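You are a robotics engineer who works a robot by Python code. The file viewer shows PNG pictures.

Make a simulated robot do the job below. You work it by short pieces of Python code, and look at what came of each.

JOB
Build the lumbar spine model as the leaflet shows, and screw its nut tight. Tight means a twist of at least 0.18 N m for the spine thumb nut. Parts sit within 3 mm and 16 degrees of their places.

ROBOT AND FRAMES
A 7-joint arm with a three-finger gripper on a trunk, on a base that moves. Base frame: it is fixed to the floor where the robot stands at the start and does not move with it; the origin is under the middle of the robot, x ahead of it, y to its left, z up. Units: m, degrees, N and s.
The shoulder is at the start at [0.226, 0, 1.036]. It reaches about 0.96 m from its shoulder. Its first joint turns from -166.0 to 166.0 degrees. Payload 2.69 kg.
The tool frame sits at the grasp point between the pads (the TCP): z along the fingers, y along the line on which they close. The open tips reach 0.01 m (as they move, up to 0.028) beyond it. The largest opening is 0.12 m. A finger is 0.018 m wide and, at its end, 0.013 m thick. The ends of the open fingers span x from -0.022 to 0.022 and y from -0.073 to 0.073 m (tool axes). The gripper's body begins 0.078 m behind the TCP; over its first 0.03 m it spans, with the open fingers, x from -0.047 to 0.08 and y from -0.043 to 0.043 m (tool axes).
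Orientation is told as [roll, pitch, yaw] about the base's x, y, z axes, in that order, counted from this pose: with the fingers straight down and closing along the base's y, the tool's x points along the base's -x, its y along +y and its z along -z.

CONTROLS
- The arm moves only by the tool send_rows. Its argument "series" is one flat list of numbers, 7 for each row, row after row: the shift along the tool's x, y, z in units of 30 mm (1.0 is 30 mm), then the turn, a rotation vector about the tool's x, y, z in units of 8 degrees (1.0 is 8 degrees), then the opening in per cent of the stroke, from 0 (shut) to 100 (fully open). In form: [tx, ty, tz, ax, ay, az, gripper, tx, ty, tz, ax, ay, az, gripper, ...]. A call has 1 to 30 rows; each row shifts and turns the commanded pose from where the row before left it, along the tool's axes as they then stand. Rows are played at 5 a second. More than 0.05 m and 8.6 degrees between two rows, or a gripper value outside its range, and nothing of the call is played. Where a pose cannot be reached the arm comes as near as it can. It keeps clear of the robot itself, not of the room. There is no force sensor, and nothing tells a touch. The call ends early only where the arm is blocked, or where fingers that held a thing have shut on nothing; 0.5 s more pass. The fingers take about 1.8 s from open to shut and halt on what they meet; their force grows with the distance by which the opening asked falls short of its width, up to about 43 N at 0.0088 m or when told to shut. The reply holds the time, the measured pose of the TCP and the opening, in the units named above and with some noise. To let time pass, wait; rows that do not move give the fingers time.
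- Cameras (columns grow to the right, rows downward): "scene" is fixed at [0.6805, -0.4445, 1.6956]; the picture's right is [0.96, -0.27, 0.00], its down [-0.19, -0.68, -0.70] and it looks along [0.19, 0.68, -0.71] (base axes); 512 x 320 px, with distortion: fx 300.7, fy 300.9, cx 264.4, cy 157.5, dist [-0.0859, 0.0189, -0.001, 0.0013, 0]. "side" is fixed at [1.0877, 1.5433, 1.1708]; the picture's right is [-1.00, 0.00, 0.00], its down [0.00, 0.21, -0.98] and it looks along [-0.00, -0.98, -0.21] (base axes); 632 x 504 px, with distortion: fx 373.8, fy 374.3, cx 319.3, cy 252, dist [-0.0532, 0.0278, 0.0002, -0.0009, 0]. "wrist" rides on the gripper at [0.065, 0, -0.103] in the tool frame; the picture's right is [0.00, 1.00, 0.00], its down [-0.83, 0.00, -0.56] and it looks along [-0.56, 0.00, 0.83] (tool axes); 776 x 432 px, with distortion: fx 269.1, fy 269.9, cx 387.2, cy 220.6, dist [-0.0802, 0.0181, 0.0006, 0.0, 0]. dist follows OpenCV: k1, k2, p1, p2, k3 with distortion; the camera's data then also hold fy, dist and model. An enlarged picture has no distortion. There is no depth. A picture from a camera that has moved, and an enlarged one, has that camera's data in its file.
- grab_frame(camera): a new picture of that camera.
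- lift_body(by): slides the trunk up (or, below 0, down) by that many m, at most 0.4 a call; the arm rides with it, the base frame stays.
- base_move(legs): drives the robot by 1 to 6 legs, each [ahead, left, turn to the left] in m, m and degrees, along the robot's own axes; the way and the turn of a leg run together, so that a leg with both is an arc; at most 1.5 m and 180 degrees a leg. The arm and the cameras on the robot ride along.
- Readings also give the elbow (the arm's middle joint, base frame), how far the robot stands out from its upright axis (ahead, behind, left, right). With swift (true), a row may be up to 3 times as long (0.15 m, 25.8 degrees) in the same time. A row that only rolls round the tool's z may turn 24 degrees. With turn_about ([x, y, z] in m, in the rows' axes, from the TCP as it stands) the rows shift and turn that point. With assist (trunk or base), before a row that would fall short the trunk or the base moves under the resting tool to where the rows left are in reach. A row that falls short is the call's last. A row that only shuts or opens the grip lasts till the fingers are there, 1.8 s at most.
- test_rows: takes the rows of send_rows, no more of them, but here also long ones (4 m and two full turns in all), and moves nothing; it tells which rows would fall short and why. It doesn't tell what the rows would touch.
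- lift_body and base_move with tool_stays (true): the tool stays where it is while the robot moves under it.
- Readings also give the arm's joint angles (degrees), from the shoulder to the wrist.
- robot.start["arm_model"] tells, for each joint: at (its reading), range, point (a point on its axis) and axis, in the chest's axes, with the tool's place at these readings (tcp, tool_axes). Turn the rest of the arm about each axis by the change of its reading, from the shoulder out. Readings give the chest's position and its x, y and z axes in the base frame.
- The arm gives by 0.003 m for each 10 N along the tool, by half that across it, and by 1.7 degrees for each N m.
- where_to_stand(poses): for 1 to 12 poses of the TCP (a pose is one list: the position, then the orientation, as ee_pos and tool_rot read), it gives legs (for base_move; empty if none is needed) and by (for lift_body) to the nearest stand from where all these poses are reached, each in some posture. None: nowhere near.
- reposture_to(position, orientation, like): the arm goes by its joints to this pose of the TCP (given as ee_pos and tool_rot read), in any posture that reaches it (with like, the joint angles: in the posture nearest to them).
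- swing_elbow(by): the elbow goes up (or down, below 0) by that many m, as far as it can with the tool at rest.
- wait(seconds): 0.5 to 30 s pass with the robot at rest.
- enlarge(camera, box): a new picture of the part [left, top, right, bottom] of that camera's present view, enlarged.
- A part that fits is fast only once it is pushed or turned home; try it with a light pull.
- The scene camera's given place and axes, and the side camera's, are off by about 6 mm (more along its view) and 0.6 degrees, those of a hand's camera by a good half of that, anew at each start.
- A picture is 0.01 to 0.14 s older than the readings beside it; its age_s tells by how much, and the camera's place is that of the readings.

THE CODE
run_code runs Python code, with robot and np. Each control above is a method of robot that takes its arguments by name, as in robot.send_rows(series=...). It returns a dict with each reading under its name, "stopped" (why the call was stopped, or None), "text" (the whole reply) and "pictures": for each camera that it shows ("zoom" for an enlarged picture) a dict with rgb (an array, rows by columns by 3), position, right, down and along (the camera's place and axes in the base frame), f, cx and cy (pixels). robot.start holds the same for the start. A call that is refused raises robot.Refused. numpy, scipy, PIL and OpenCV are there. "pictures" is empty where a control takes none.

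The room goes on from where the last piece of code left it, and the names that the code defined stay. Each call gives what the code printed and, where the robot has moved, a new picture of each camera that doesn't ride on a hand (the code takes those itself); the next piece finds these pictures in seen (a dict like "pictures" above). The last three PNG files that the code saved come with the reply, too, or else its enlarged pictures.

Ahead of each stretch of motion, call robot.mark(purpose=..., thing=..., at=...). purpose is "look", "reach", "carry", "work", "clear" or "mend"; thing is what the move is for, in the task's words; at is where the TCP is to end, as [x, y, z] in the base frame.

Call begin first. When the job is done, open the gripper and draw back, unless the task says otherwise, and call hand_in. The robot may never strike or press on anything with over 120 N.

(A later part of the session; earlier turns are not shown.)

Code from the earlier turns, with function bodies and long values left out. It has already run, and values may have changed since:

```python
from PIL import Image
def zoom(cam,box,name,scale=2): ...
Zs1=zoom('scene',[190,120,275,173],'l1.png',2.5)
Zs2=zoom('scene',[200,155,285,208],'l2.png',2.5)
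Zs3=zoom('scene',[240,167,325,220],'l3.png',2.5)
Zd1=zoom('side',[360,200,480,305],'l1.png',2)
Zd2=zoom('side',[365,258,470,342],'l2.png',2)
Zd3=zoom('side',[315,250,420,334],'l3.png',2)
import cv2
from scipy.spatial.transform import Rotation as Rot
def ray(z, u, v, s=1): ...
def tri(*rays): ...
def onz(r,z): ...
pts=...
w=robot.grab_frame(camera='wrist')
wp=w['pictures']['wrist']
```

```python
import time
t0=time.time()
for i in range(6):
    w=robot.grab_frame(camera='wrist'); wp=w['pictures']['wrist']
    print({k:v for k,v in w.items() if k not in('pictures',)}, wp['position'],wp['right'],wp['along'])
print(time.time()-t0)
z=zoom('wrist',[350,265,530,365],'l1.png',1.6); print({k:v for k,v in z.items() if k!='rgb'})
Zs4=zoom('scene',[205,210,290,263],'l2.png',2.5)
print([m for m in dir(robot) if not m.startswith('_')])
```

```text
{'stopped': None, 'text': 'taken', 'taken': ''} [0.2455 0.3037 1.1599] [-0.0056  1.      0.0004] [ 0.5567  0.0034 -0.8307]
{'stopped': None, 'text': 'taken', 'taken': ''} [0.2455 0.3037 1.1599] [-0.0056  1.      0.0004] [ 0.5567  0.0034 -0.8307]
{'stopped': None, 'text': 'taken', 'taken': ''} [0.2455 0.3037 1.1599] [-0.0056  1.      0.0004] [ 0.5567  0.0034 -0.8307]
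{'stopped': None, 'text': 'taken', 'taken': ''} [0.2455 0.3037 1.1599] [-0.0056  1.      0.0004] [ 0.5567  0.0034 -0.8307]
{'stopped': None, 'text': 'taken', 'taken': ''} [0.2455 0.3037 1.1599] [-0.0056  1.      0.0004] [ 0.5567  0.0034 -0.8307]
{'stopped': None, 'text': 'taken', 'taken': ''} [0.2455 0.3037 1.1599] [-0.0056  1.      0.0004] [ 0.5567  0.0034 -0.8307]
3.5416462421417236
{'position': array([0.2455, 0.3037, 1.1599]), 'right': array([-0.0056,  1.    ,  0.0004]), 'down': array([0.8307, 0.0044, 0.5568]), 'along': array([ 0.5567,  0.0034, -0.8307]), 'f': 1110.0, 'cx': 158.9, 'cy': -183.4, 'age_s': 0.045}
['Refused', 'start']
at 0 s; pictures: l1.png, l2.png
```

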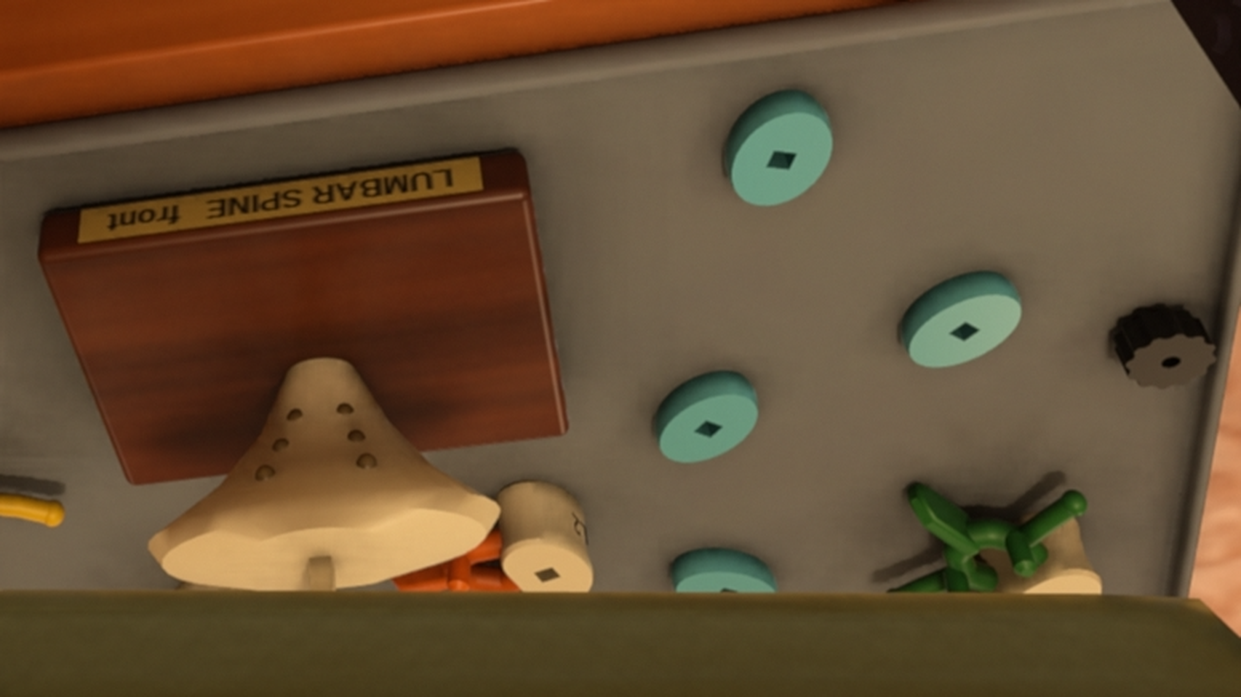

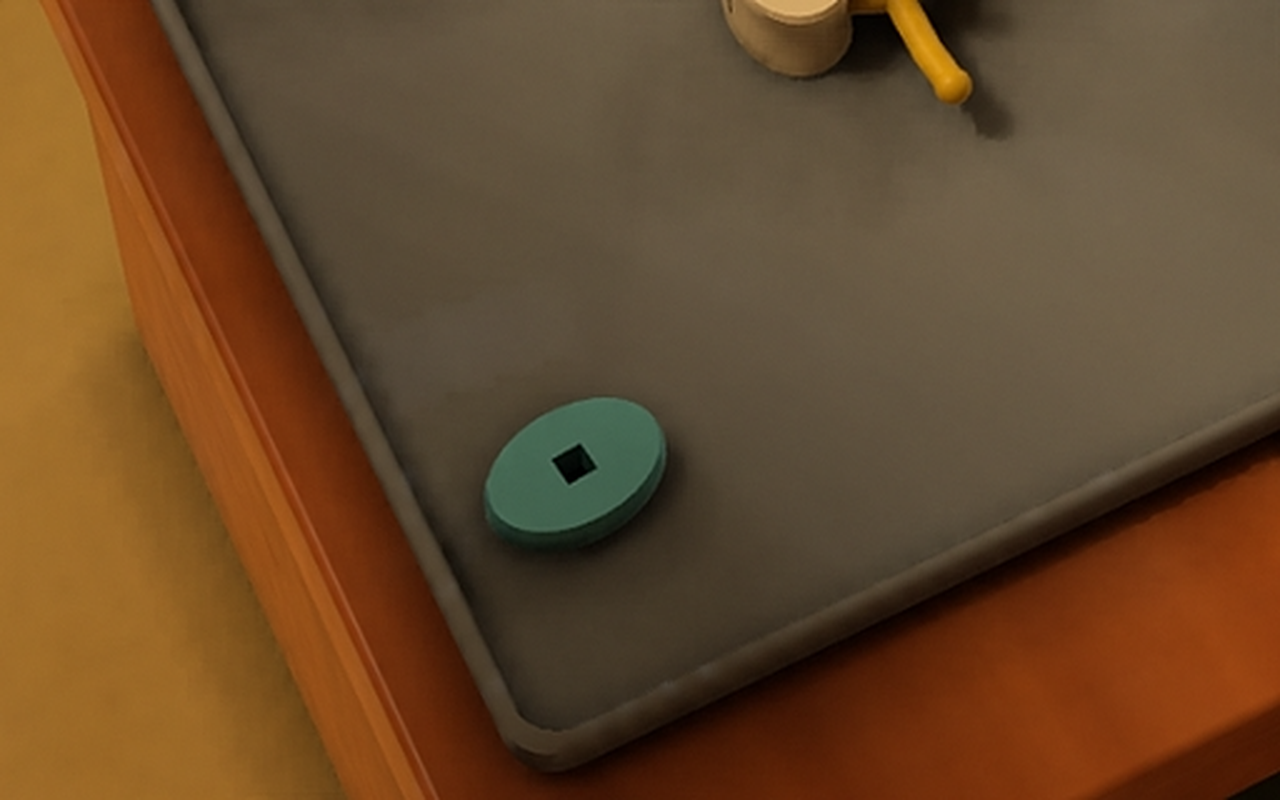

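```python
from PIL import ImageDraw
P0={k:tri(ray(*a),ray(*b))[0] for k,(a,b) in pts.items()}
P0['dE']=tri(ray(Zs4,574,464,2.5),ray(Zd3,1050,222,2))[0]; print(P0['dE'])
SZ={'scene':(512,320),'side':(632,504),'wrist':(776,432)}
FULL={c:robot.grab_frame(camera=c)['pictures'][c] for c in SZ}
def proj(z,X):
    X=np.atleast_2d(X)-z['position']
    x=X@z['right'];y=X@z['down'];w=X@z['along'];x=x/w;y=y/w
    if 'dist' in z:
        k1,k2,p1,p2,k3=z['dist'];r2=x*x+y*y;g=1+k1*r2+k2*r2*r2
        x,y=x*g+2*p1*x*y+p2*(r2+2*x*x),y*g+p1*(r2+2*y*y)+2*p2*x*y
    return np.stack([z['f']*x+z['cx'],z.get('fy',z['f'])*y+z['cy']],1)
def zoom_px(cam,u,v,k=6):
    W,H=SZ[cam];w=W/k;h=H/k
    l=min(max(u-w/2,0),W-w);t=min(max(v-h/2,0),H-h)
    return robot.enlarge(camera=cam,box=[float(l),float(t),float(l+w),float(t+h)])['pictures']['zoom']
def zoom_at(cam,X,k=6,full=None):
    f=full if full is not None else FULL[cam]
    u,v=proj(f,X)[0]; return zoom_px(cam,u,v,k)
def rect(z,c,half=0.06,res=0.00025,yaw=0):
    # top-down view: picture right = +x(rot), picture up = +y(rot)
    n=int(round(2*half/res));g=(np.arange(n)-(n-1)/2)*res
    A,B=np.meshgrid(g,-g);ca,sa=np.cos(np.radians(yaw)),np.sin(np.radians(yaw))
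    X=np.stack([c[0]+A*ca-B*sa,c[1]+A*sa+B*ca,np.full_like(A,c[2])],-1).reshape(-1,3)
    uv=proj(z,X).reshape(n,n,2).astype(np.float32)
    return cv2.remap(z['rgb'],uv[...,0],uv[...,1],cv2.INTER_CUBIC)
def sheet(ims,cols,name):
    h=max(i.shape[0] for i in ims);w=max(i.shape[1] for i in ims);rows=-(-len(ims)//cols)
    S=np.zeros((rows*h,cols*w,3),np.uint8)
    for i,m in enumerate(ims): S[i//cols*h:i//cols*h+m.shape[0],i%cols*w:i%cols*w+m.shape[1]]=m
    Image.fromarray(S).save(name)
ZS={k:zoom_at('scene',P0[k]) for k in P0}
ZD={k:zoom_at('side',P0[k]) for k in P0}
print({k:v for k,v in ZS['dA'].items() if k!='rgb'})
ZW0={k:zoom_at('wrist',P0[k]) for k in ['dA','dB','dC','dE','nut','orange','yellow']}
sheet([rect(ZS[k],P0[k],0.04,0.0002) for k in ['dA','dB','dC','dD','dE','nut']],3,'l1.png')
sheet([rect(ZS[k],P0[k],0.075,0.0003) for k in ['blue','green','yellow','orange','red','rodbase']],3,'l2.png')
sheet([ZD['tip']['rgb'],ZD['nut']['rgb'],ZS['tip']['rgb'],ZS['nut']['rgb']],2,'l3.png')
```

```text
[0.7462 0.0657 0.7807]
{'position': array([ 0.6805, -0.4445,  1.6956]), 'right': array([ 0.9619, -0.2735,  0.    ]), 'down': array([-0.1943, -0.6835, -0.7036]), 'along': array([ 0.1925,  0.6768, -0.7105]), 'f': 1774.5, 'cx': 615.8, 'cy': 126.1, 'age_s': 0.046}
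at 0 s; pictures: l1.png, l2.png, l3.png
```

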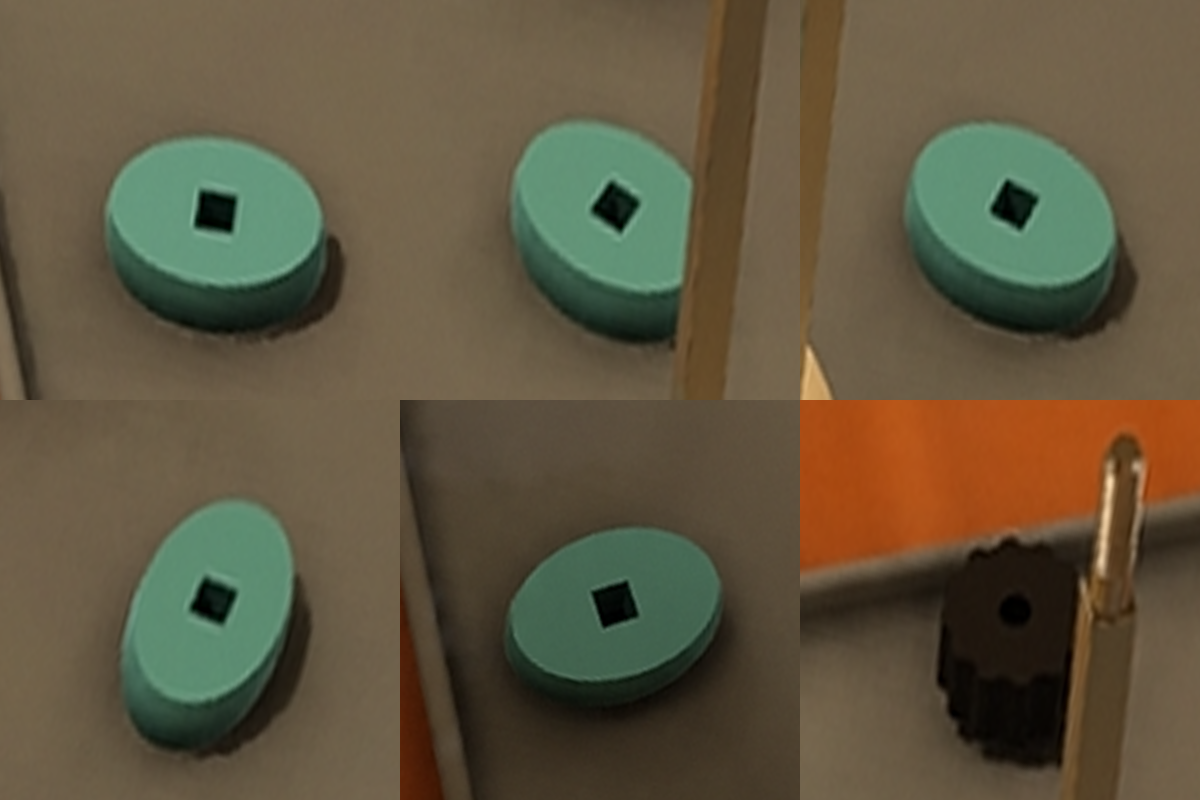

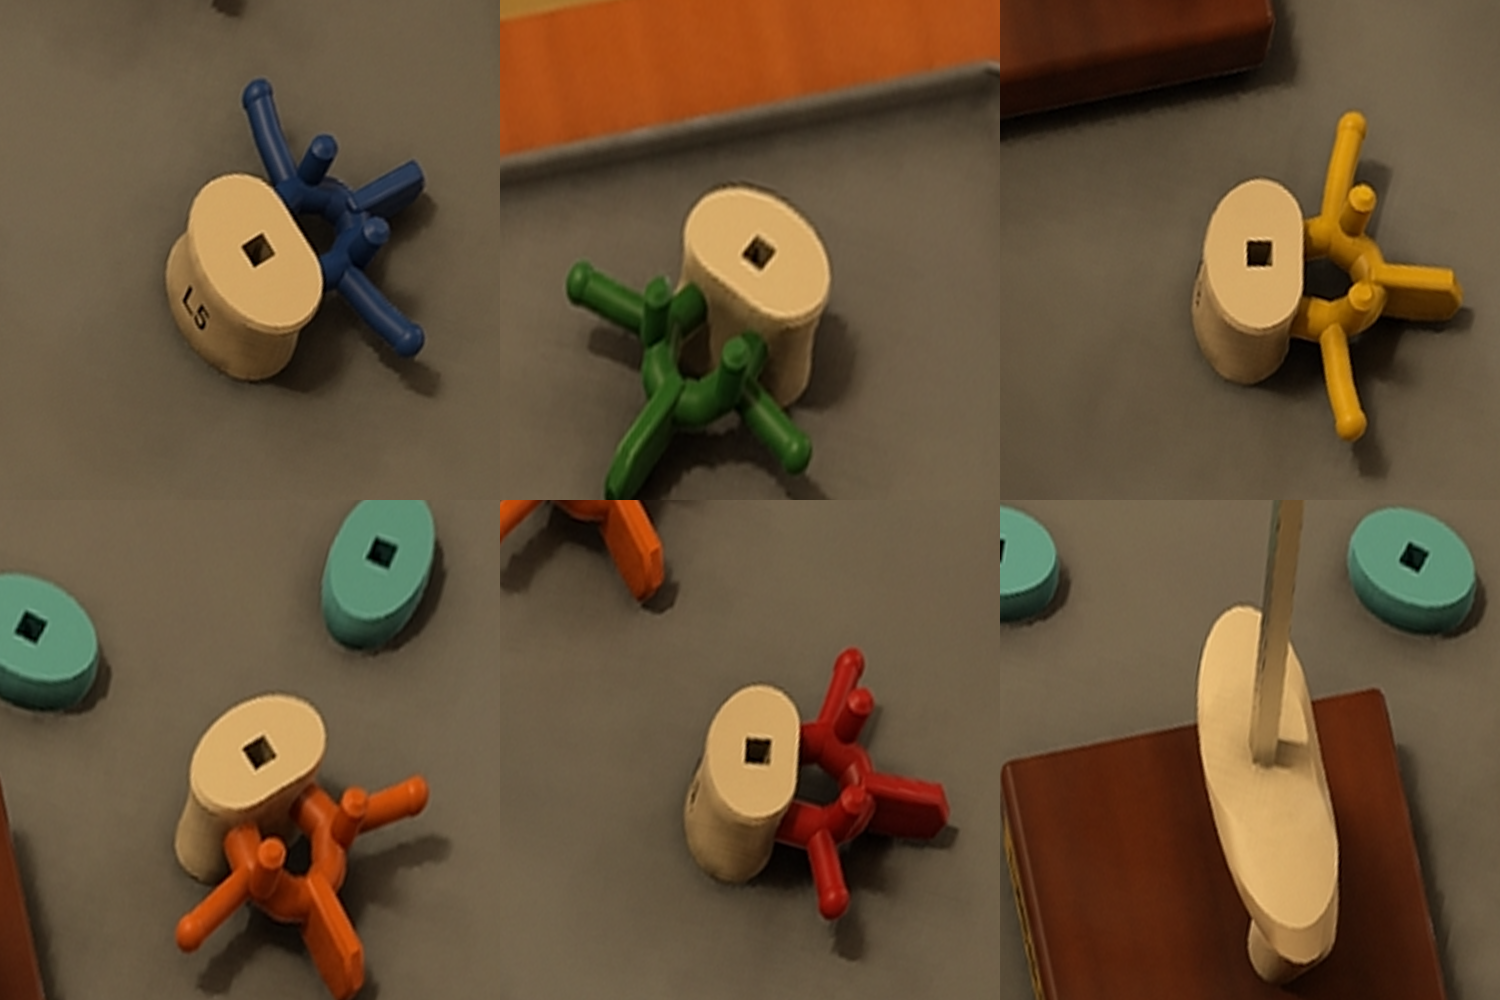

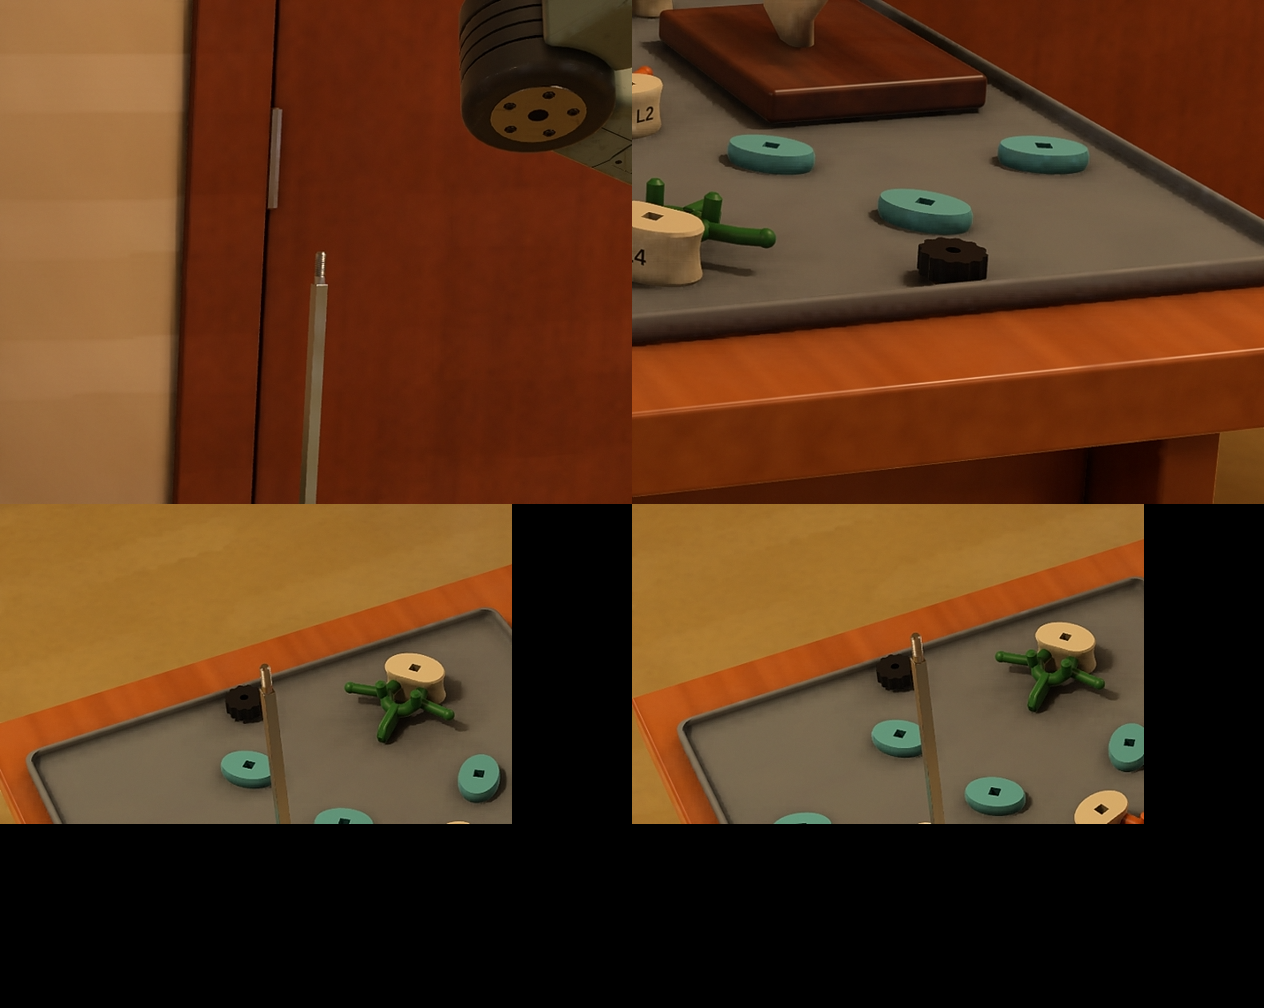

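```python
from scipy.optimize import least_squares
from scipy.ndimage import map_coordinates, gaussian_filter1d, gaussian_filter, label
def gray(z):
    if 'g' not in z: z['g']=z['rgb'].astype(float).mean(2)
    return z['g']
def samp(z,X,img=None):
    uv=proj(z,X.reshape(-1,3)); g=gray(z) if img is None else img
    return map_coordinates(g,[uv[:,1],uv[:,0]],order=1,mode='nearest').reshape(X.shape[:-1])
def dirs(yaw):
    a=np.radians(yaw); return np.array([np.cos(a),np.sin(a),0]),np.array([-np.sin(a),np.cos(a),0])
def find_hole(z,c,yaw=None,search=0.008,size=0.0077):
    # coarse: template over rectified view
    res=0.0002;half=search+0.008
    g=rect(z,c,half,res).astype(np.float32).mean(2);best=None
    m=int(0.0075/res);gg=(np.arange(2*m+1)-m)*res;A,B=np.meshgrid(gg,-gg)
    for y in (np.arange(-45,45,5) if yaw is None else yaw+np.arange(-15,16,5)):
        ca,sa=np.cos(np.radians(y)),np.sin(np.radians(y))
        T=(np.maximum(abs(A*ca+B*sa),abs(-A*sa+B*ca))>size/2).astype(np.float32)
        r=cv2.matchTemplate(g,T,cv2.TM_CCOEFF_NORMED);i=np.unravel_index(r.argmax(),r.shape)
        if best is None or r.max()>best[0]: best=(r.max(),y,i)
    n=g.shape[0];sc,y,i=best
    c=np.array([c[0]+(i[1]+m-(n-1)/2)*res,c[1]-(i[0]+m-(n-1)/2)*res,c[2]])
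    s=np.array([size,size])
    for it in range(3):
        e1,e2=dirs(y);rows=[];rhs=[]
        ts=np.linspace(-0.0026,0.0026,14);ds=np.linspace(-0.0014,0.0014,57)
        for nrm,tan,ax,sg in((e1,e2,0,1),(e2,-e1,1,1),(-e1,-e2,0,-1),(-e2,e1,1,-1)):
            X=c+nrm*(s[ax]/2+ds[None,:,None])+tan*ts[:,None,None]
            G=gaussian_filter1d(samp(z,X),2,axis=1,order=1)
            for t,gr in zip(ts,G):
                wv=np.clip(gr-0.5*gr.max(),0,None)
                if wv.sum()<=0: continue
                d=(wv*ds).sum()/wv.sum()
                r=np.zeros(5);r[ax]=sg;r[2]=-t;r[3+ax]=0.5;rows.append(r);rhs.append(d)
        rows=np.array(rows);rhs=np.array(rhs)
        x=least_squares(lambda x:(rows@x-rhs)*1e4,np.zeros(5),loss='soft_l1',x_scale=[1e-4,1e-4,.02,1e-4,1e-4]).x
        c=c+e1*x[0]+e2*x[1];y=y+np.degrees(x[2]);s=s+x[3:]
    return dict(c=c,yaw=y,s=s*1000,score=float(sc),rms=float(np.std(rows@x-rhs)*1000))
PARTS=['dA','dB','dC','dD','dE','blue','green','yellow','orange','red']
HS={};HD={};HW0={}
for k in PARTS:
    HS[k]=find_hole(ZS[k],P0[k]); print(k,HS[k])
    c0=onz(ray(*pts[k][1]),P0[k][2]) if k in pts else onz(ray(Zd3,1050,222,2),P0[k][2])
    HD[k]=c0
for k in ['dA','dB','dC','dE','orange','yellow']:
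    HW0[k]=find_hole(ZW0[k],P0[k],HS[k]['yaw'],0.02); print('w',k,HW0[k])
for a,b in [((Zs2,131,312,2.5),(Zd2,953,386,2)),((Zs2,563,155,2.5),(Zd2,524,420,2)),((Zs2,806,543,2.5),(Zd2,302,257,2)),((Zs2,347,724,2.5),(Zd2,692,233,2))]:
    print(*tri(ray(*a),ray(*b)))
Image.fromarray(rect(Zs2,np.array([0.765,0.32,0.789]),0.11,0.0002)).save('l1.png')
```

```text
dA {'c': array([0.6773, 0.4636, 0.7789]), 'yaw': np.float64(-8.922268777834665), 's': array([7.6049, 7.3883]), 'score': 0.9558520317077637, 'rms': 0.09128535397002459}
dB {'c': array([0.7619, 0.5405, 0.7785]), 'yaw': np.float64(-34.5125763250576), 's': array([7.5607, 7.5815]), 'score': 0.9539278745651245, 'rms': 0.10132164951683982}
dC {'c': array([0.8169, 0.4612, 0.7789]), 'yaw': np.float64(-27.53162333738426), 's': array([7.6174, 7.4751]), 'score': 0.9542256593704224, 'rms': 0.12044252098307878}
dD {'c': array([0.9245, 0.4846, 0.7782]), 'yaw': np.float64(-24.563255910455776), 's': array([7.4991, 7.5881]), 'score': 0.9526598453521729, 'rms': 0.07982393000922124}
dE {'c': array([0.7492, 0.0649, 0.7807]), 'yaw': np.float64(17.63266639965042), 's': array([7.5846, 7.5785]), 'score': 0.9651936292648315, 'rms': 0.05879013098991462}
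blue {'c': array([0.9788, 0.1544, 0.7959]), 'yaw': np.float64(32.10656392014987), 's': array([7.5097, 7.5934]), 'score': 0.9588052034378052, 'rms': 0.045578750401934945}
green {'c': array([0.9037, 0.5969, 0.7939]), 'yaw': np.float64(-37.50067938943259), 's': array([7.5972, 7.5808]), 'score': 0.9471780061721802, 'rms': 0.12194224237913964}
yellow {'c': array([0.8308, 0.1804, 0.7962]), 'yaw': np.float64(0.5422343095694905), 's': array([7.4762, 7.6155]), 'score': 0.9569087624549866, 'rms': 0.11364703831916492}
orange {'c': array([0.8834, 0.4077, 0.7949]), 'yaw': np.float64(31.281243238537154), 's': array([7.5572, 7.6044]), 'score': 0.9522330164909363, 'rms': 0.061240060085102}
red {'c': array([0.9429, 0.2871, 0.7954]), 'yaw': np.float64(-3.2597010704587976), 's': array([7.4651, 7.4581]), 'score': 0.9489055275917053, 'rms': 0.09635150445802877}
w dA {'c': array([0.6701, 0.4704, 0.7789]), 'yaw': np.float64(-9.249563256599235), 's': array([7.3604, 7.3939]), 'score': 0.9592549204826355, 'rms': 0.03896493889106181}
w dB {'c': array([0.7543, 0.5469, 0.7785]), 'yaw': np.float64(-34.23293038542513), 's': array([7.2561, 7.1839]), 'score': 0.9479964971542358, 'rms': 0.0328837924592}
w dC {'c': array([0.8087, 0.4681, 0.7789]), 'yaw': np.float64(-27.64526108681921), 's': array([7.292, 7.272]), 'score': 0.9489862322807312, 'rms': 0.03873383016354118}
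w dE {'c': array([0.739 , 0.0747, 0.7807]), 'yaw': np.float64(17.488307766869735), 's': array([7.2014, 7.2825]), 'score': 0.9471137523651123, 'rms': 0.025610440927354122}
w orange {'c': array([0.8741, 0.4149, 0.7949]), 'yaw': np.float64(31.301700849007613), 's': array([7.1731, 7.3671]), 'score': 0.9485622644424438, 'rms': 0.029470408808330815}
w yellow {'c': array([0.82  , 0.1895, 0.7962]), 'yaw': np.float64(-0.30679740245141857), 's': array([7.145 , 7.4442]), 'score': 0.9487672448158264, 'rms': 0.0231504541718006}
[0.6781 0.3825 0.7902] [0.003850989227535672, 0.003850989227535725]
[0.8016 0.4074 0.7894] [0.003614823350253363, 0.0036148233502533273]
[0.8325 0.2559 0.7905] [0.0032941447278594625, 0.0032941447278595163]
[0.709  0.2328 0.7907] [0.004190121337755767, 0.004190121337755574]
at 0 s; pictures: l1.png
```

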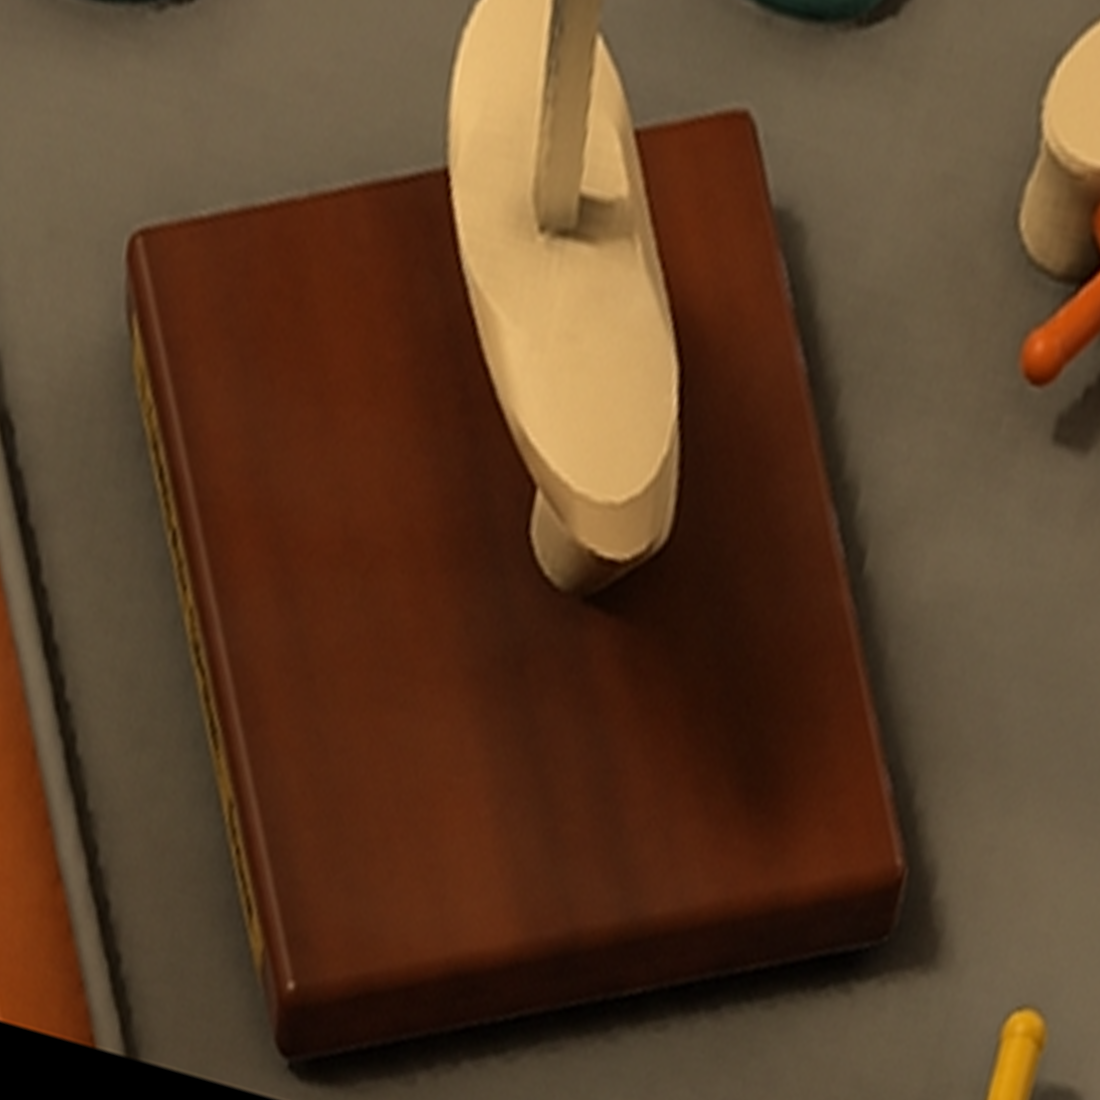

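```python
AM=robot.start['arm_model']
Q0=np.array(AM['at']);QR=np.array(AM['range']);AP=np.array(AM['point']);AX=np.array(AM['axis']);AX/=np.linalg.norm(AX,axis=1)[:,None]
R0=np.diag([-1.,1,-1])
def Rof(rpy): return Rot.from_euler('xyz',rpy,degrees=True).as_matrix()@R0
def rpy_of(R): return Rot.from_matrix(R@R0.T).as_euler('xyz',degrees=True)
def fk(q,chest):
    R=np.eye(3);t=np.zeros(3);js=[]
    for i in range(7):
        js.append(R@AP[i]+t+chest)
        Ri=Rot.from_rotvec(AX[i]*np.radians(q[i]-Q0[i])).as_matrix()
        t=R@(AP[i]-Ri@AP[i])+t;R=R@Ri
    return R@np.array(AM['tcp'])+t+chest,R@np.array(AM['tool_axes']).T,np.array(js)
def ik(p,rpy,chest,q0,w=1e-4):
    Rt=Rof(rpy);mid=QR.mean(1);hr=(QR[:,1]-QR[:,0])/2
    def f(q):
        pp,R,_=fk(q,chest)
        return np.r_[(pp-p)*10,Rot.from_matrix(R@Rt.T).as_rotvec()*3,0.01*((q-mid)/hr)**3]
    r=least_squares(f,np.clip(q0,QR[:,0]+1,QR[:,1]-1),bounds=(QR[:,0],QR[:,1]))
    return r.x,np.linalg.norm(r.fun[:6])
YAW={'dA':-9.1,'dB':-34.3,'dC':-27.6,'dD':-114.6,'dE':17.5,'blue':32.1,'green':-127.5,'yellow':0,'orange':-58.7,'red':-3.3,'nut':-78}
poses=[[*P0[k][:2],0.80,0,0,YAW[k]] for k in ['dA','dD','dE','blue','green','orange','red','nut']]+[[0.756,0.319,1.11,0,0,11.5],[0.756,0.319,1.11,0,0,-78.5],[0.756,0.319,0.99,0,0,11.5]]
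print(robot.where_to_stand(poses=[[float(x) for x in p] for p in poses])['text'])
for b in [(0.12,0.3),(0.14,0.33),(0.1,0.35)]:
    chest=np.array([0.1256+b[0],b[1],1.0363]);print(b)
    for p in poses:
        q,e=ik(np.array(p[:3]),p[3:],chest,np.array([40,100,-90,80,-90,90,0]))
        print(np.round(p[:3],2),p[5],np.round(q),round(e,4),fk(q,chest)[2][3].round(2))
```

```text
legs: [[0.225, 0.225, 0.0]]
by: 0.0
(0.12, 0.3)
[0.67 0.47 0.8 ] -9.1 [ 38.  95. -93. 130. -88.  85. -79.] 0.0 [0.65 0.11 1.07]
[0.92 0.48 0.8 ] -114.6 [ 21.  93. -94.  78. -86.  87.  -9.] 0.0 [0.69 0.2  1.05]
[0.75 0.07 0.8 ] 17.5 [  86.   90.  -90.  111.  -90.   90. -172.] 0.0049 [ 0.41 -0.06  1.04]
[0.98 0.15 0.8 ] 32.1 [  50.   96.  -98.   82.  -90.   81. -172.] 0.6887 [0.6  0.05 1.07]
[0.9 0.6 0.8] -127.5 [  7.  93. -94.  70. -86.  87.  11.] 0.0 [0.71 0.29 1.05]
[0.88 0.41 0.8 ] -58.7 [ 35.  94. -94.  93. -86.  86. -63.] 0.0 [0.66 0.12 1.06]
[0.94 0.29 0.8 ] -3.3 [  41.   93.  -94.   81.  -86.   87. -138.] 0.0 [0.64 0.09 1.05]
[0.77 0.61 0.8 ] -78 [ 12.  94. -94.  98. -86.  86. -17.] 0.0 [0.7  0.26 1.06]
[0.76 0.32 1.11] 11.5 [  55.  114.  -61.  101.  -59.  111. -133.] 0.0001 [0.56 0.06 1.2 ]
[0.76 0.32 1.11] -78.5 [ 56. 115. -62. 101. -58. 110. -44.] 0.0001 [0.55 0.06 1.21]
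[0.76 0.32 0.99] 11.5 [  58.  106.  -71.  114.  -67.  101. -131.] 0.0 [0.56 0.03 1.15]
(0.14, 0.33)
[0.67 0.47 0.8 ] -9.1 [ 44.  95. -92. 136. -88.  85. -79.] 0.0 [0.65 0.11 1.07]
[0.92 0.48 0.8 ] -114.6 [ 27.  94. -94.  85. -86.  86.  -7.] 0.0 [0.7  0.2  1.06]
[0.75 0.07 0.8 ] 17.5 [  90.   92.  -92.  114.  -90.   88. -172.] 0.1602 [ 0.4  -0.03  1.05]
[0.98 0.15 0.8 ] 32.1 [  55.   97.  -98.   86.  -90.   81. -172.] 0.7339 [0.6  0.06 1.07]
[0.9 0.6 0.8] -127.5 [ 13.  93. -94.  79. -86.  87.  14.] 0.0 [0.72 0.28 1.05]
[0.88 0.41 0.8 ] -58.7 [ 41.  94. -94.  99. -86.  86. -63.] 0.0 [0.66 0.12 1.06]
[0.94 0.29 0.8 ] -3.3 [  47.   93.  -94.   86.  -86.   87. -138.] 0.0 [0.64 0.09 1.05]
[0.77 0.61 0.8 ] -78 [ 17.  94. -93. 105. -87.  85. -14.] 0.0 [0.72 0.26 1.06]
[0.76 0.32 1.11] 11.5 [  61.  114.  -59.  104.  -57.  111. -135.] 0.0001 [0.55 0.06 1.2 ]
[0.76 0.32 1.11] -78.5 [ 62. 115. -60. 104. -56. 110. -46.] 0.0001 [0.54 0.06 1.21]
[0.76 0.32 0.99] 11.5 [  64.  106.  -69.  117.  -66.  101. -133.] 0.0 [0.55 0.04 1.15]
(0.1, 0.35)
[0.67 0.47 0.8 ] -9.1 [ 47.  95. -92. 130. -88.  85. -88.] 0.0 [0.6  0.11 1.07]
[0.92 0.48 0.8 ] -114.6 [ 25.  93. -94.  76. -86.  87. -15.] 0.0 [0.67 0.23 1.05]
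[0.75 0.07 0.8 ] 17.5 [  85.   94.  -93.  106.  -90.   86. -172.] 0.3041 [ 0.39 -0.    1.06]
[0.98 0.15 0.8 ] 32.1 [  51.   98. -102.   80.  -90.   77. -172.] 0.9638 [0.58 0.09 1.08]
[0.9 0.6 0.8] -127.5 [ 12.  93. -94.  71. -86.  87.   6.] 0.0 [0.68 0.31 1.05]
[0.88 0.41 0.8 ] -58.7 [ 39.  94. -94.  90. -86.  86. -70.] 0.0 [0.63 0.15 1.06]
[0.94 0.29 0.8 ] -3.3 [  43.   93.  -94.   74.  -86.   87. -146.] 0.0 [0.61 0.13 1.05]
[0.77 0.61 0.8 ] -78 [ 19.  94. -94. 100. -87.  86. -21.] 0.0 [0.68 0.26 1.06]
[0.76 0.32 1.11] 11.5 [  59.  114.  -63.   97.  -61.  112. -142.] 0.0001 [0.52 0.09 1.2 ]
[0.76 0.32 1.11] -78.5 [ 60. 116. -64.  97. -60. 110. -53.] 0.0001 [0.51 0.09 1.21]
[0.76 0.32 0.99] 11.5 [  62.  106.  -72.  110.  -69.  101. -139.] 0.0 [0.52 0.06 1.14]
at 0 s; pictures: scene, side
```

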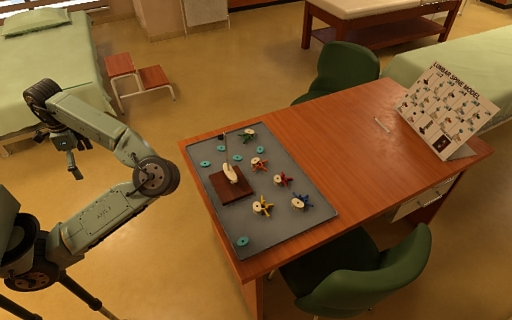

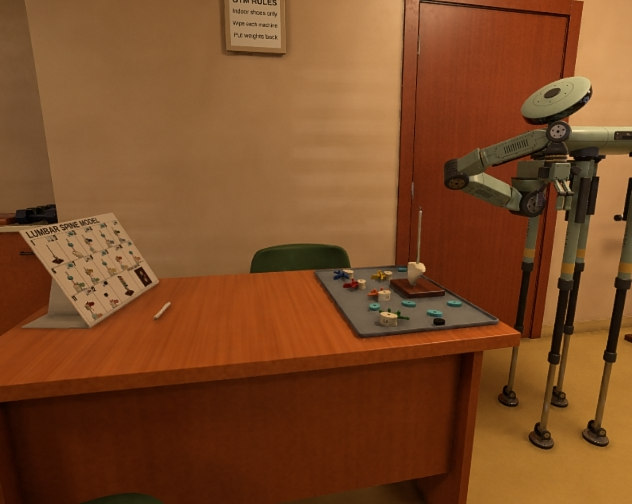

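```python
ROD=np.array([0.755,0.319]);RODZ=1.057
rodpts=np.array([[*ROD,z] for z in np.linspace(0.87,RODZ,8)])
L1=np.linalg.norm(AP[3]-AP[1]);L2=np.linalg.norm(AP[5]-AP[3]);L3=np.linalg.norm(np.array(AM['tcp'])-AP[5]);print(L1,L2,L3)
print('offsets',np.linalg.norm(np.cross(AP[3]-AP[1],AX[2])),np.linalg.norm(np.cross(AP[5]-AP[3],AX[4])))
def clr(S,E,W):
    t=np.linspace(0,1,25)[:,None]
    F=E+(W-E)*t;rF=0.068-0.018*t[:,0];U=S+(E-S)*t;rU=np.full(25,0.07);rU[-1]=0.085
    P=np.r_[F,U];r=np.r_[rF,rU]
    return (np.linalg.norm(P[:,None]-rodpts[None],axis=2).min(1)-r).min()
r=robot.test_rows(series=[-5,0,0,0,0,0,100,-5,0,3,0,0,0,100]);print({k:v for k,v in r.items() if k!='pictures'})
zoom('side',[435,60,632,250],'l1.png',2)
zoom('scene',[0,70,200,300],'l2.png',2.5)
```

```text
0.36173353452507 0.3617032623574192 0.23540002124044088
offsets 0.03534777055574142 0.03522628576885216
{'stopped': None, 'text': 'every row is in reach', 'every row is in reach': ''}
at 0 s; pictures: scene, side, l1.png, l2.png
```

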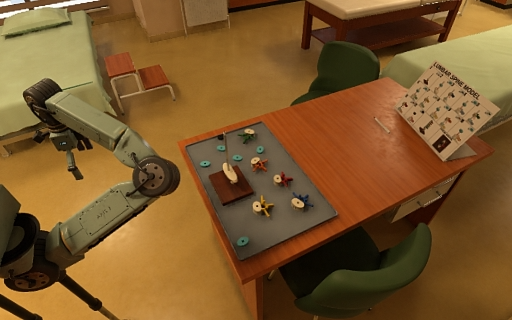

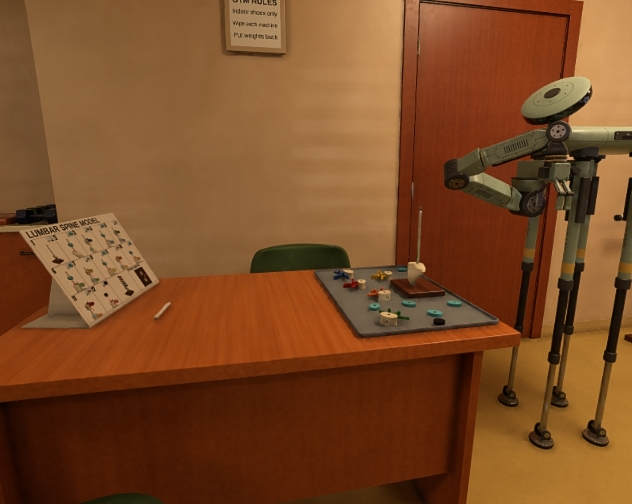

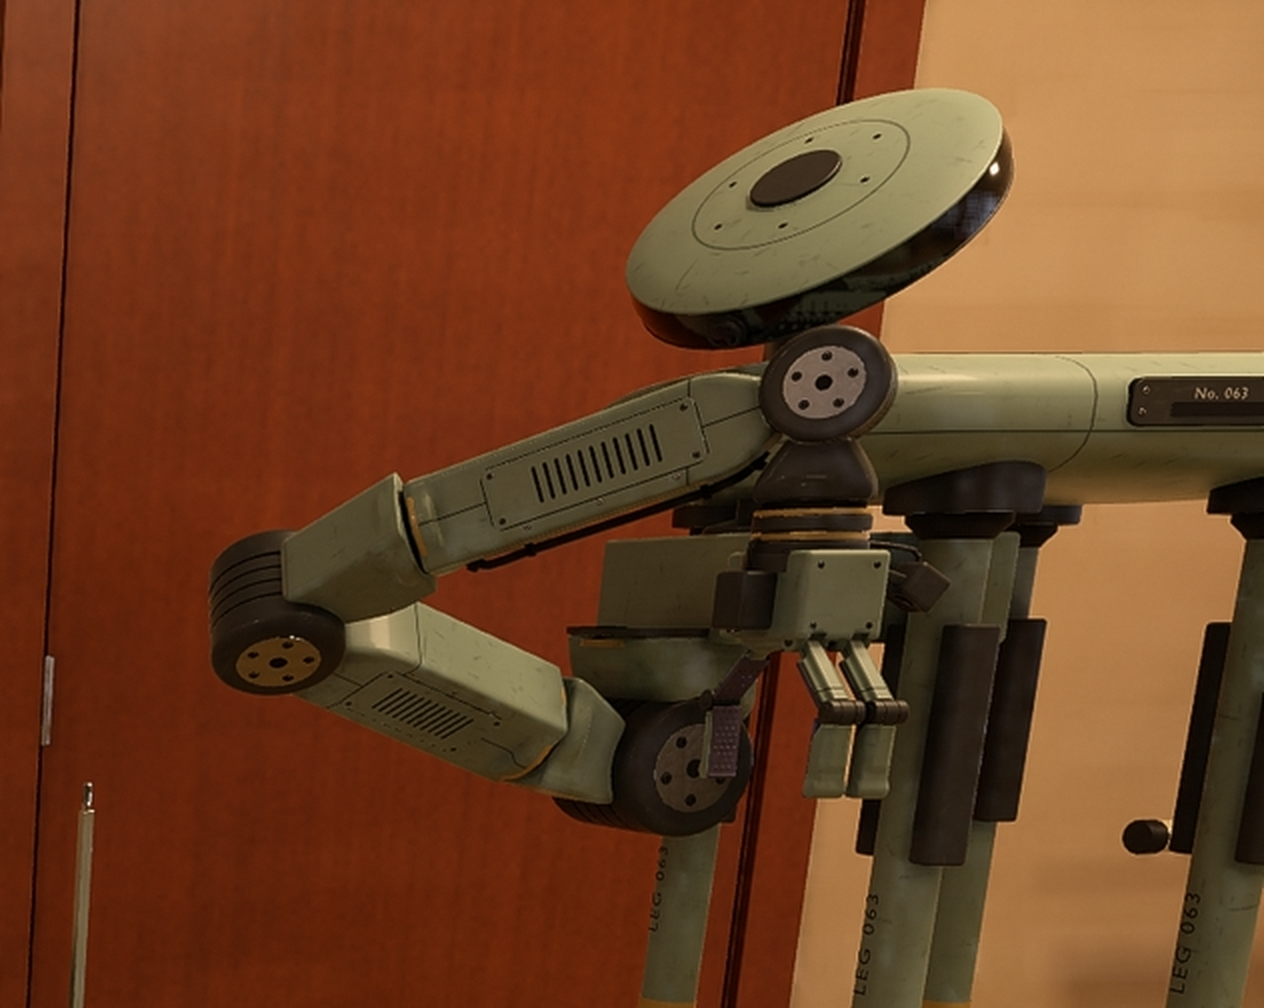

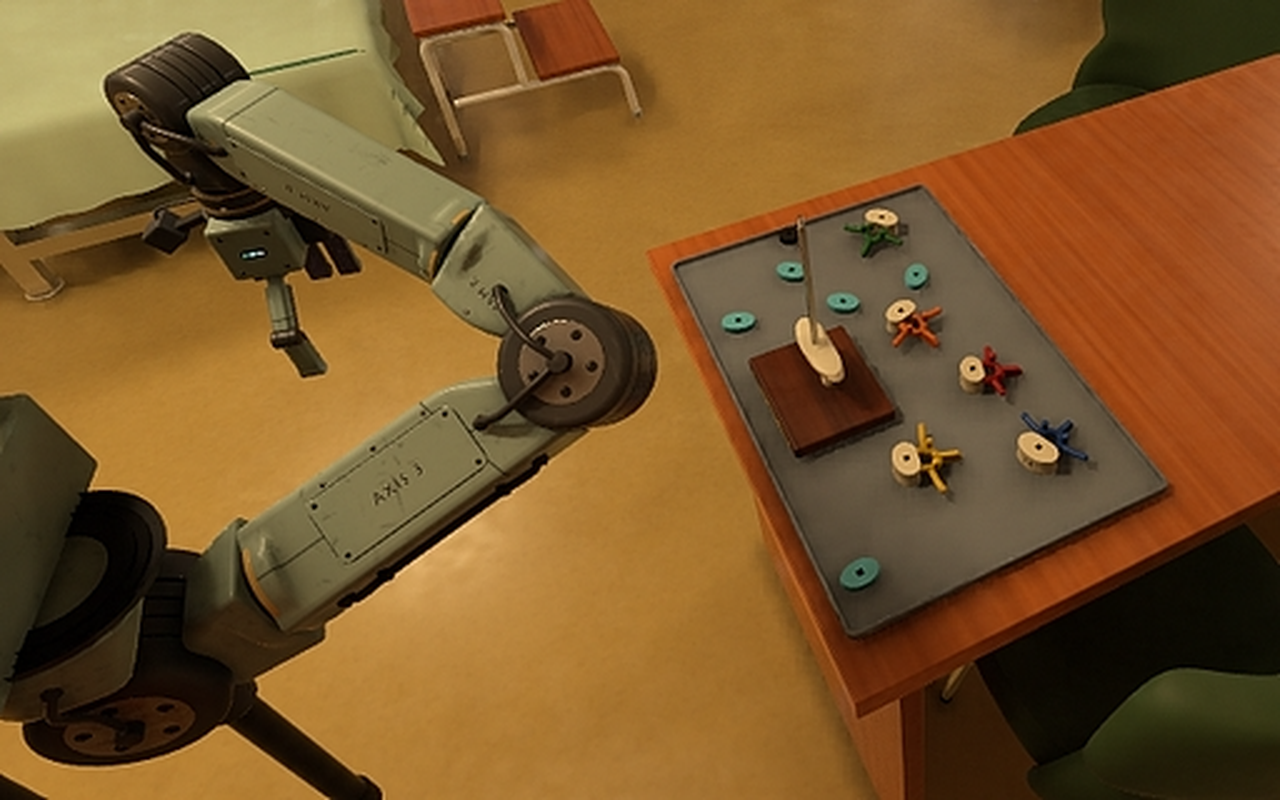

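```python
DL=np.arcsin(0.0353/L1)
def arm(S,p,phi,side=1,yaw=0,head=0):
    # phi: 0 = elbow level at the side, 90 = up
    W=np.array(p)+[0,0,L3];v=W-S;d=np.linalg.norm(v)
    if d>2*L1*np.cos(DL)-0.01: return None
    v=v/d;s=np.cross(v,[0,0,1]);s/=np.linalg.norm(s);u=np.cross(s,v)
    o=side*s*np.cos(np.radians(phi))+u*np.sin(np.radians(phi))
    al=np.arccos(d/2/L1);E=S+L1*(v*np.cos(al)+o*np.sin(al))
    a=al-DL;ua=v*np.cos(a)+o*np.sin(a);fa=v*np.cos(a)-o*np.sin(a)
    j2=np.degrees(np.arccos(-ua[2]));j4=np.degrees(2*a);j6=np.degrees(np.arccos(-fa[2]));j1=-np.degrees(np.arctan2(ua[1],ua[0]))+head
    up=np.array([0,0,1.])-ua*ua[2];up/=np.linalg.norm(up);fl=fa-ua*(fa@ua);fl/=np.linalg.norm(fl)
    j3=np.degrees(np.arctan2(np.cross(up,fl)@ua,up@fl))
    j7=(np.degrees(np.arctan2(fa[1],fa[0]))-180-yaw+180)%360-180
    t=np.linspace(0,0.36,25)[:,None]
    P=np.r_[W-fa*t,S+ua*t,E[None]];r=np.r_[np.linspace(0.05,0.06,25),np.full(25,0.065),0.075]
    c=(np.linalg.norm(P[:,None]-rodpts[None],axis=2).min(1)-r).min()
    return dict(q=np.array([j1,j2,j3,j4,np.nan,j6,j7]),E=E,c=c)
print(arm(np.array([.2256,0,1.0363]),[0.3104,0.3037,1.0564],-2))
GZ={k:0.797 for k in PARTS+['nut']}
def best(S,k,side,j2max=120):
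    o=None
    for phi in range(0,90,3):
        a=arm(S,[*P0[k][:2],GZ[k]],phi,side,YAW[k])
        if a is None: return None
        if a['q'][1]>j2max or abs(a['q'][2])>143 or a['q'][3]>144: continue
        o=a
    return o
for side in(1,-1):
  print('side',side,PARTS+['nut'])
  for sx in (0.36,0.42,0.48):
    for sy in (0.05,0.15,0.25,0.35,0.45,0.55,0.62):
        S=np.array([sx,sy,1.0363]);o=[best(S,k,side) for k in PARTS+['nut']]
        print(sx,sy,' '.join('   --    ' if a is None else '%4d/%4d'%(a['c']*1000,a['q'][6]) for a in o))
```

```text
{'q': array([-18.1394, 112.4253, -57.1402, 100.5548,      nan, 115.0361, -47.5636]), 'E': array([0.558 , 0.0777, 1.1559]), 'c': np.float64(0.2518238574824821)}
side 1 ['dA', 'dB', 'dC', 'dD', 'dE', 'blue', 'green', 'yellow', 'orange', 'red', 'nut']
0.36 0.05   64/ -92   44/ -80  -13/ -93    --      203/-149  189/ 172    --      105/-132   -9/ -72   84/-139   76/ -41
0.36 0.15   53/ -87   62/ -81    7/ -97  -13/ -22  203/-165  168/ 164   25/  -7  105/-141   -3/ -76   74/-145   79/ -37
0.36 0.25   60/ -90   61/ -78   13/ -98   12/ -25  203/ 176  138/ 154   54/  -6  105/-154    1/ -82   56/-153  107/ -39
0.36 0.35   75/ -99   66/ -81   18/-103   39/ -33  202/ 158   95/ 143   84/  -9   96/-169    3/ -90   33/-163  107/ -37
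0.36 0.45   97/-114   85/ -89   37/-114   62/ -42  184/ 138   38/ 130  123/ -17   75/ 171   13/-100    5/-174  115/ -41
0.36 0.55  115/-133  115/-102   59/-128   87/ -52  158/ 126    --      155/ -25   53/ 159   34/-114  -17/ 172  141/ -50
0.36 0.62  117/-147  137/-113   76/-139  106/ -60  129/ 117    --      178/ -33   31/ 150   47/-123  -15/ 163  168/ -59
0.42 0.05   43/ -81   30/ -72   -5/ -87  -11/ -13  203/-142  201/ 178    --      105/-122   14/ -64  100/-133   46/ -32
0.42 0.15   33/ -76   49/ -71    3/ -85   15/ -14  203/-160  183/ 168   16/   1  105/-132   17/ -67   89/-139   73/ -30
0.42 0.25   39/ -79   39/ -66    0/ -86   35/ -19  203/ 179  155/ 157   53/   1  105/-147   13/ -71   75/-147   84/ -27
0.42 0.35   55/ -88   47/ -71    4/ -93   44/ -25  203/ 160  119/ 147   91/  -3  101/-163    4/ -79   52/-158   78/ -25
0.42 0.45   87/-107   64/ -80   22/-106   52/ -33  187/ 140   67/ 134  103/  -7   83/ 177    3/ -91   27/-172   91/ -31
0.42 0.55  113/-130  100/ -96   47/-121   74/ -44  157/ 125   -2/ 121  124/ -15   54/ 158   21/-106    1/ 175  112/ -42
0.42 0.62  117/-146  127/-108   68/-134   99/ -55  128/ 116    --      149/ -23   35/ 150   40/-118   -5/ 166  145/ -53
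0.48 0.05   25/ -70   31/ -65    4/ -77   28/  -5  203/-135  216/-172  -28/   7  105/-112   33/ -57  115/-124   30/ -24
0.48 0.15   13/ -64   37/ -59    9/ -73   46/  -7  203/-157  203/ 178   29/  10  105/-124   37/ -54  109/-128   71/ -22
0.48 0.25   16/ -66   32/ -55    5/ -75   49/  -7  203/-179  170/ 165   54/   8  105/-141   28/ -60   95/-136   56/ -15
0.48 0.35   36/ -77   34/ -60    0/ -84   45/ -13  203/ 160  125/ 148   55/   9  103/-160   13/ -69   71/-149   53/ -14
0.48 0.45   75/ -99   43/ -71   11/ -98   38/ -22  188/ 141   87/ 135   66/   4   87/-178    0/ -83   41/-164   66/ -20
0.48 0.55  112/-130   84/ -89   39/-116   53/ -35  151/ 121   29/ 123   99/  -5   59/ 161   13/-100   18/ 177   85/ -33
0.48 0.62  117/-148  119/-104   60/-129   79/ -47  125/ 114  -24/ 113  121/ -15   35/ 148   32/-113   12/ 166  119/ -46
side -1 ['dA', 'dB', 'dC', 'dD', 'dE', 'blue', 'green', 'yellow', 'orange', 'red', 'nut']
0.36 0.05  117/-142  123/-108   51/-126    --      147/ 119   97/ 142    --       64/ 164   -6/-101   11/-169  133/ -54
0.36 0.15  117/-163  150/-121   74/-138   52/ -46  112/ 105   64/ 132   90/ -18   39/ 149   26/-113    0/ 178  188/ -69
0.36 0.25  117/ 177  170/-140   94/-155   99/ -59   90/  97   35/ 123  162/ -32   19/ 137   52/-125    4/ 167  220/ -81
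0.36 0.35  117/ 157  172/-158  104/-173  131/ -70   85/  94    7/ 117  210/ -46    8/ 129   74/-139   18/ 157  243/-100
0.36 0.45  117/ 138  172/-175  104/ 173  155/ -81   87/  96  -27/ 113  238/ -57    8/ 128   88/-150   32/ 150  244/-118
0.36 0.55  117/ 121  172/ 169  104/ 161  170/ -91   65/  95    --      256/ -68  -12/ 123   95/-158   39/ 145  244/-135
0.36 0.62  117/ 113  172/ 159  104/ 156  177/ -97   61/  97    --      263/ -76  -25/ 123   99/-163   41/ 143  244/-145
0.42 0.05  117/-143  123/-108   52/-125   12/ -35  131/ 113  101/ 139    --       54/ 158    5/-102   23/-171  136/ -54
0.42 0.15  117/-163  151/-121   79/-142   70/ -49   89/  96   74/ 128  111/ -21   24/ 141   36/-116   18/ 176  186/ -67
0.42 0.25  117/ 177  172/-142   99/-162  110/ -60   68/  86   53/ 118  175/ -34    5/ 127   65/-133   26/ 162  224/ -84
0.42 0.35  117/ 155  172/-161  104/-179  144/ -75   58/  82   33/ 109  216/ -46    1/ 119   86/-148   42/ 151  244/-103
0.42 0.45  117/ 132  172/ 179  104/ 164  168/ -89   64/  84   16/ 105  250/ -63    3/ 115   98/-161   54/ 144  244/-122
0.42 0.55  117/ 112  172/ 161  104/ 151  180/-100   51/  87  -11/ 103  264/ -78    0/ 116  103/-170   64/ 137  244/-141
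0.42 0.62  117/ 101  172/ 151  104/ 145  183/-105   40/  89    --      264/ -86  -15/ 115  104/-173   67/ 134  244/-153
0.48 0.05  117/-141  118/-104   54/-125   29/ -36  114/ 107   89/ 131   38/  -7   48/ 154   14/-101   27/-174  135/ -53
0.48 0.15  117/-160  153/-123   83/-144   80/ -48   64/  87   61/ 118  119/ -21   15/ 135   46/-122   21/ 168  183/ -65
0.48 0.25  117/-179  172/-142  101/-164  126/ -67   51/  75   57/ 108  154/ -34    0/ 119   73/-139   40/ 152  206/ -85
0.48 0.35  117/ 157  172/-162  104/ 176  159/ -83   49/  70   58/ 104  193/ -53    7/ 108   93/-156   63/ 140  211/-104
0.48 0.45  117/ 127  172/ 176  104/ 158  179/ -99   48/  72   57/  98  237/ -71   11/ 103  103/-170   79/ 132  239/-124
0.48 0.55  117/ 101  172/ 154  104/ 142  185/-111   52/  80   41/  95  264/ -86   11/ 105  104/ 179   85/ 129  244/-145
0.48 0.62  117/  90  172/ 141  104/ 134  185/-117   27/  81   22/  95  264/ -95    2/ 108  104/ 174   86/ 128  244/-160
at 0 s; pictures: none, as the robot has not moved
```

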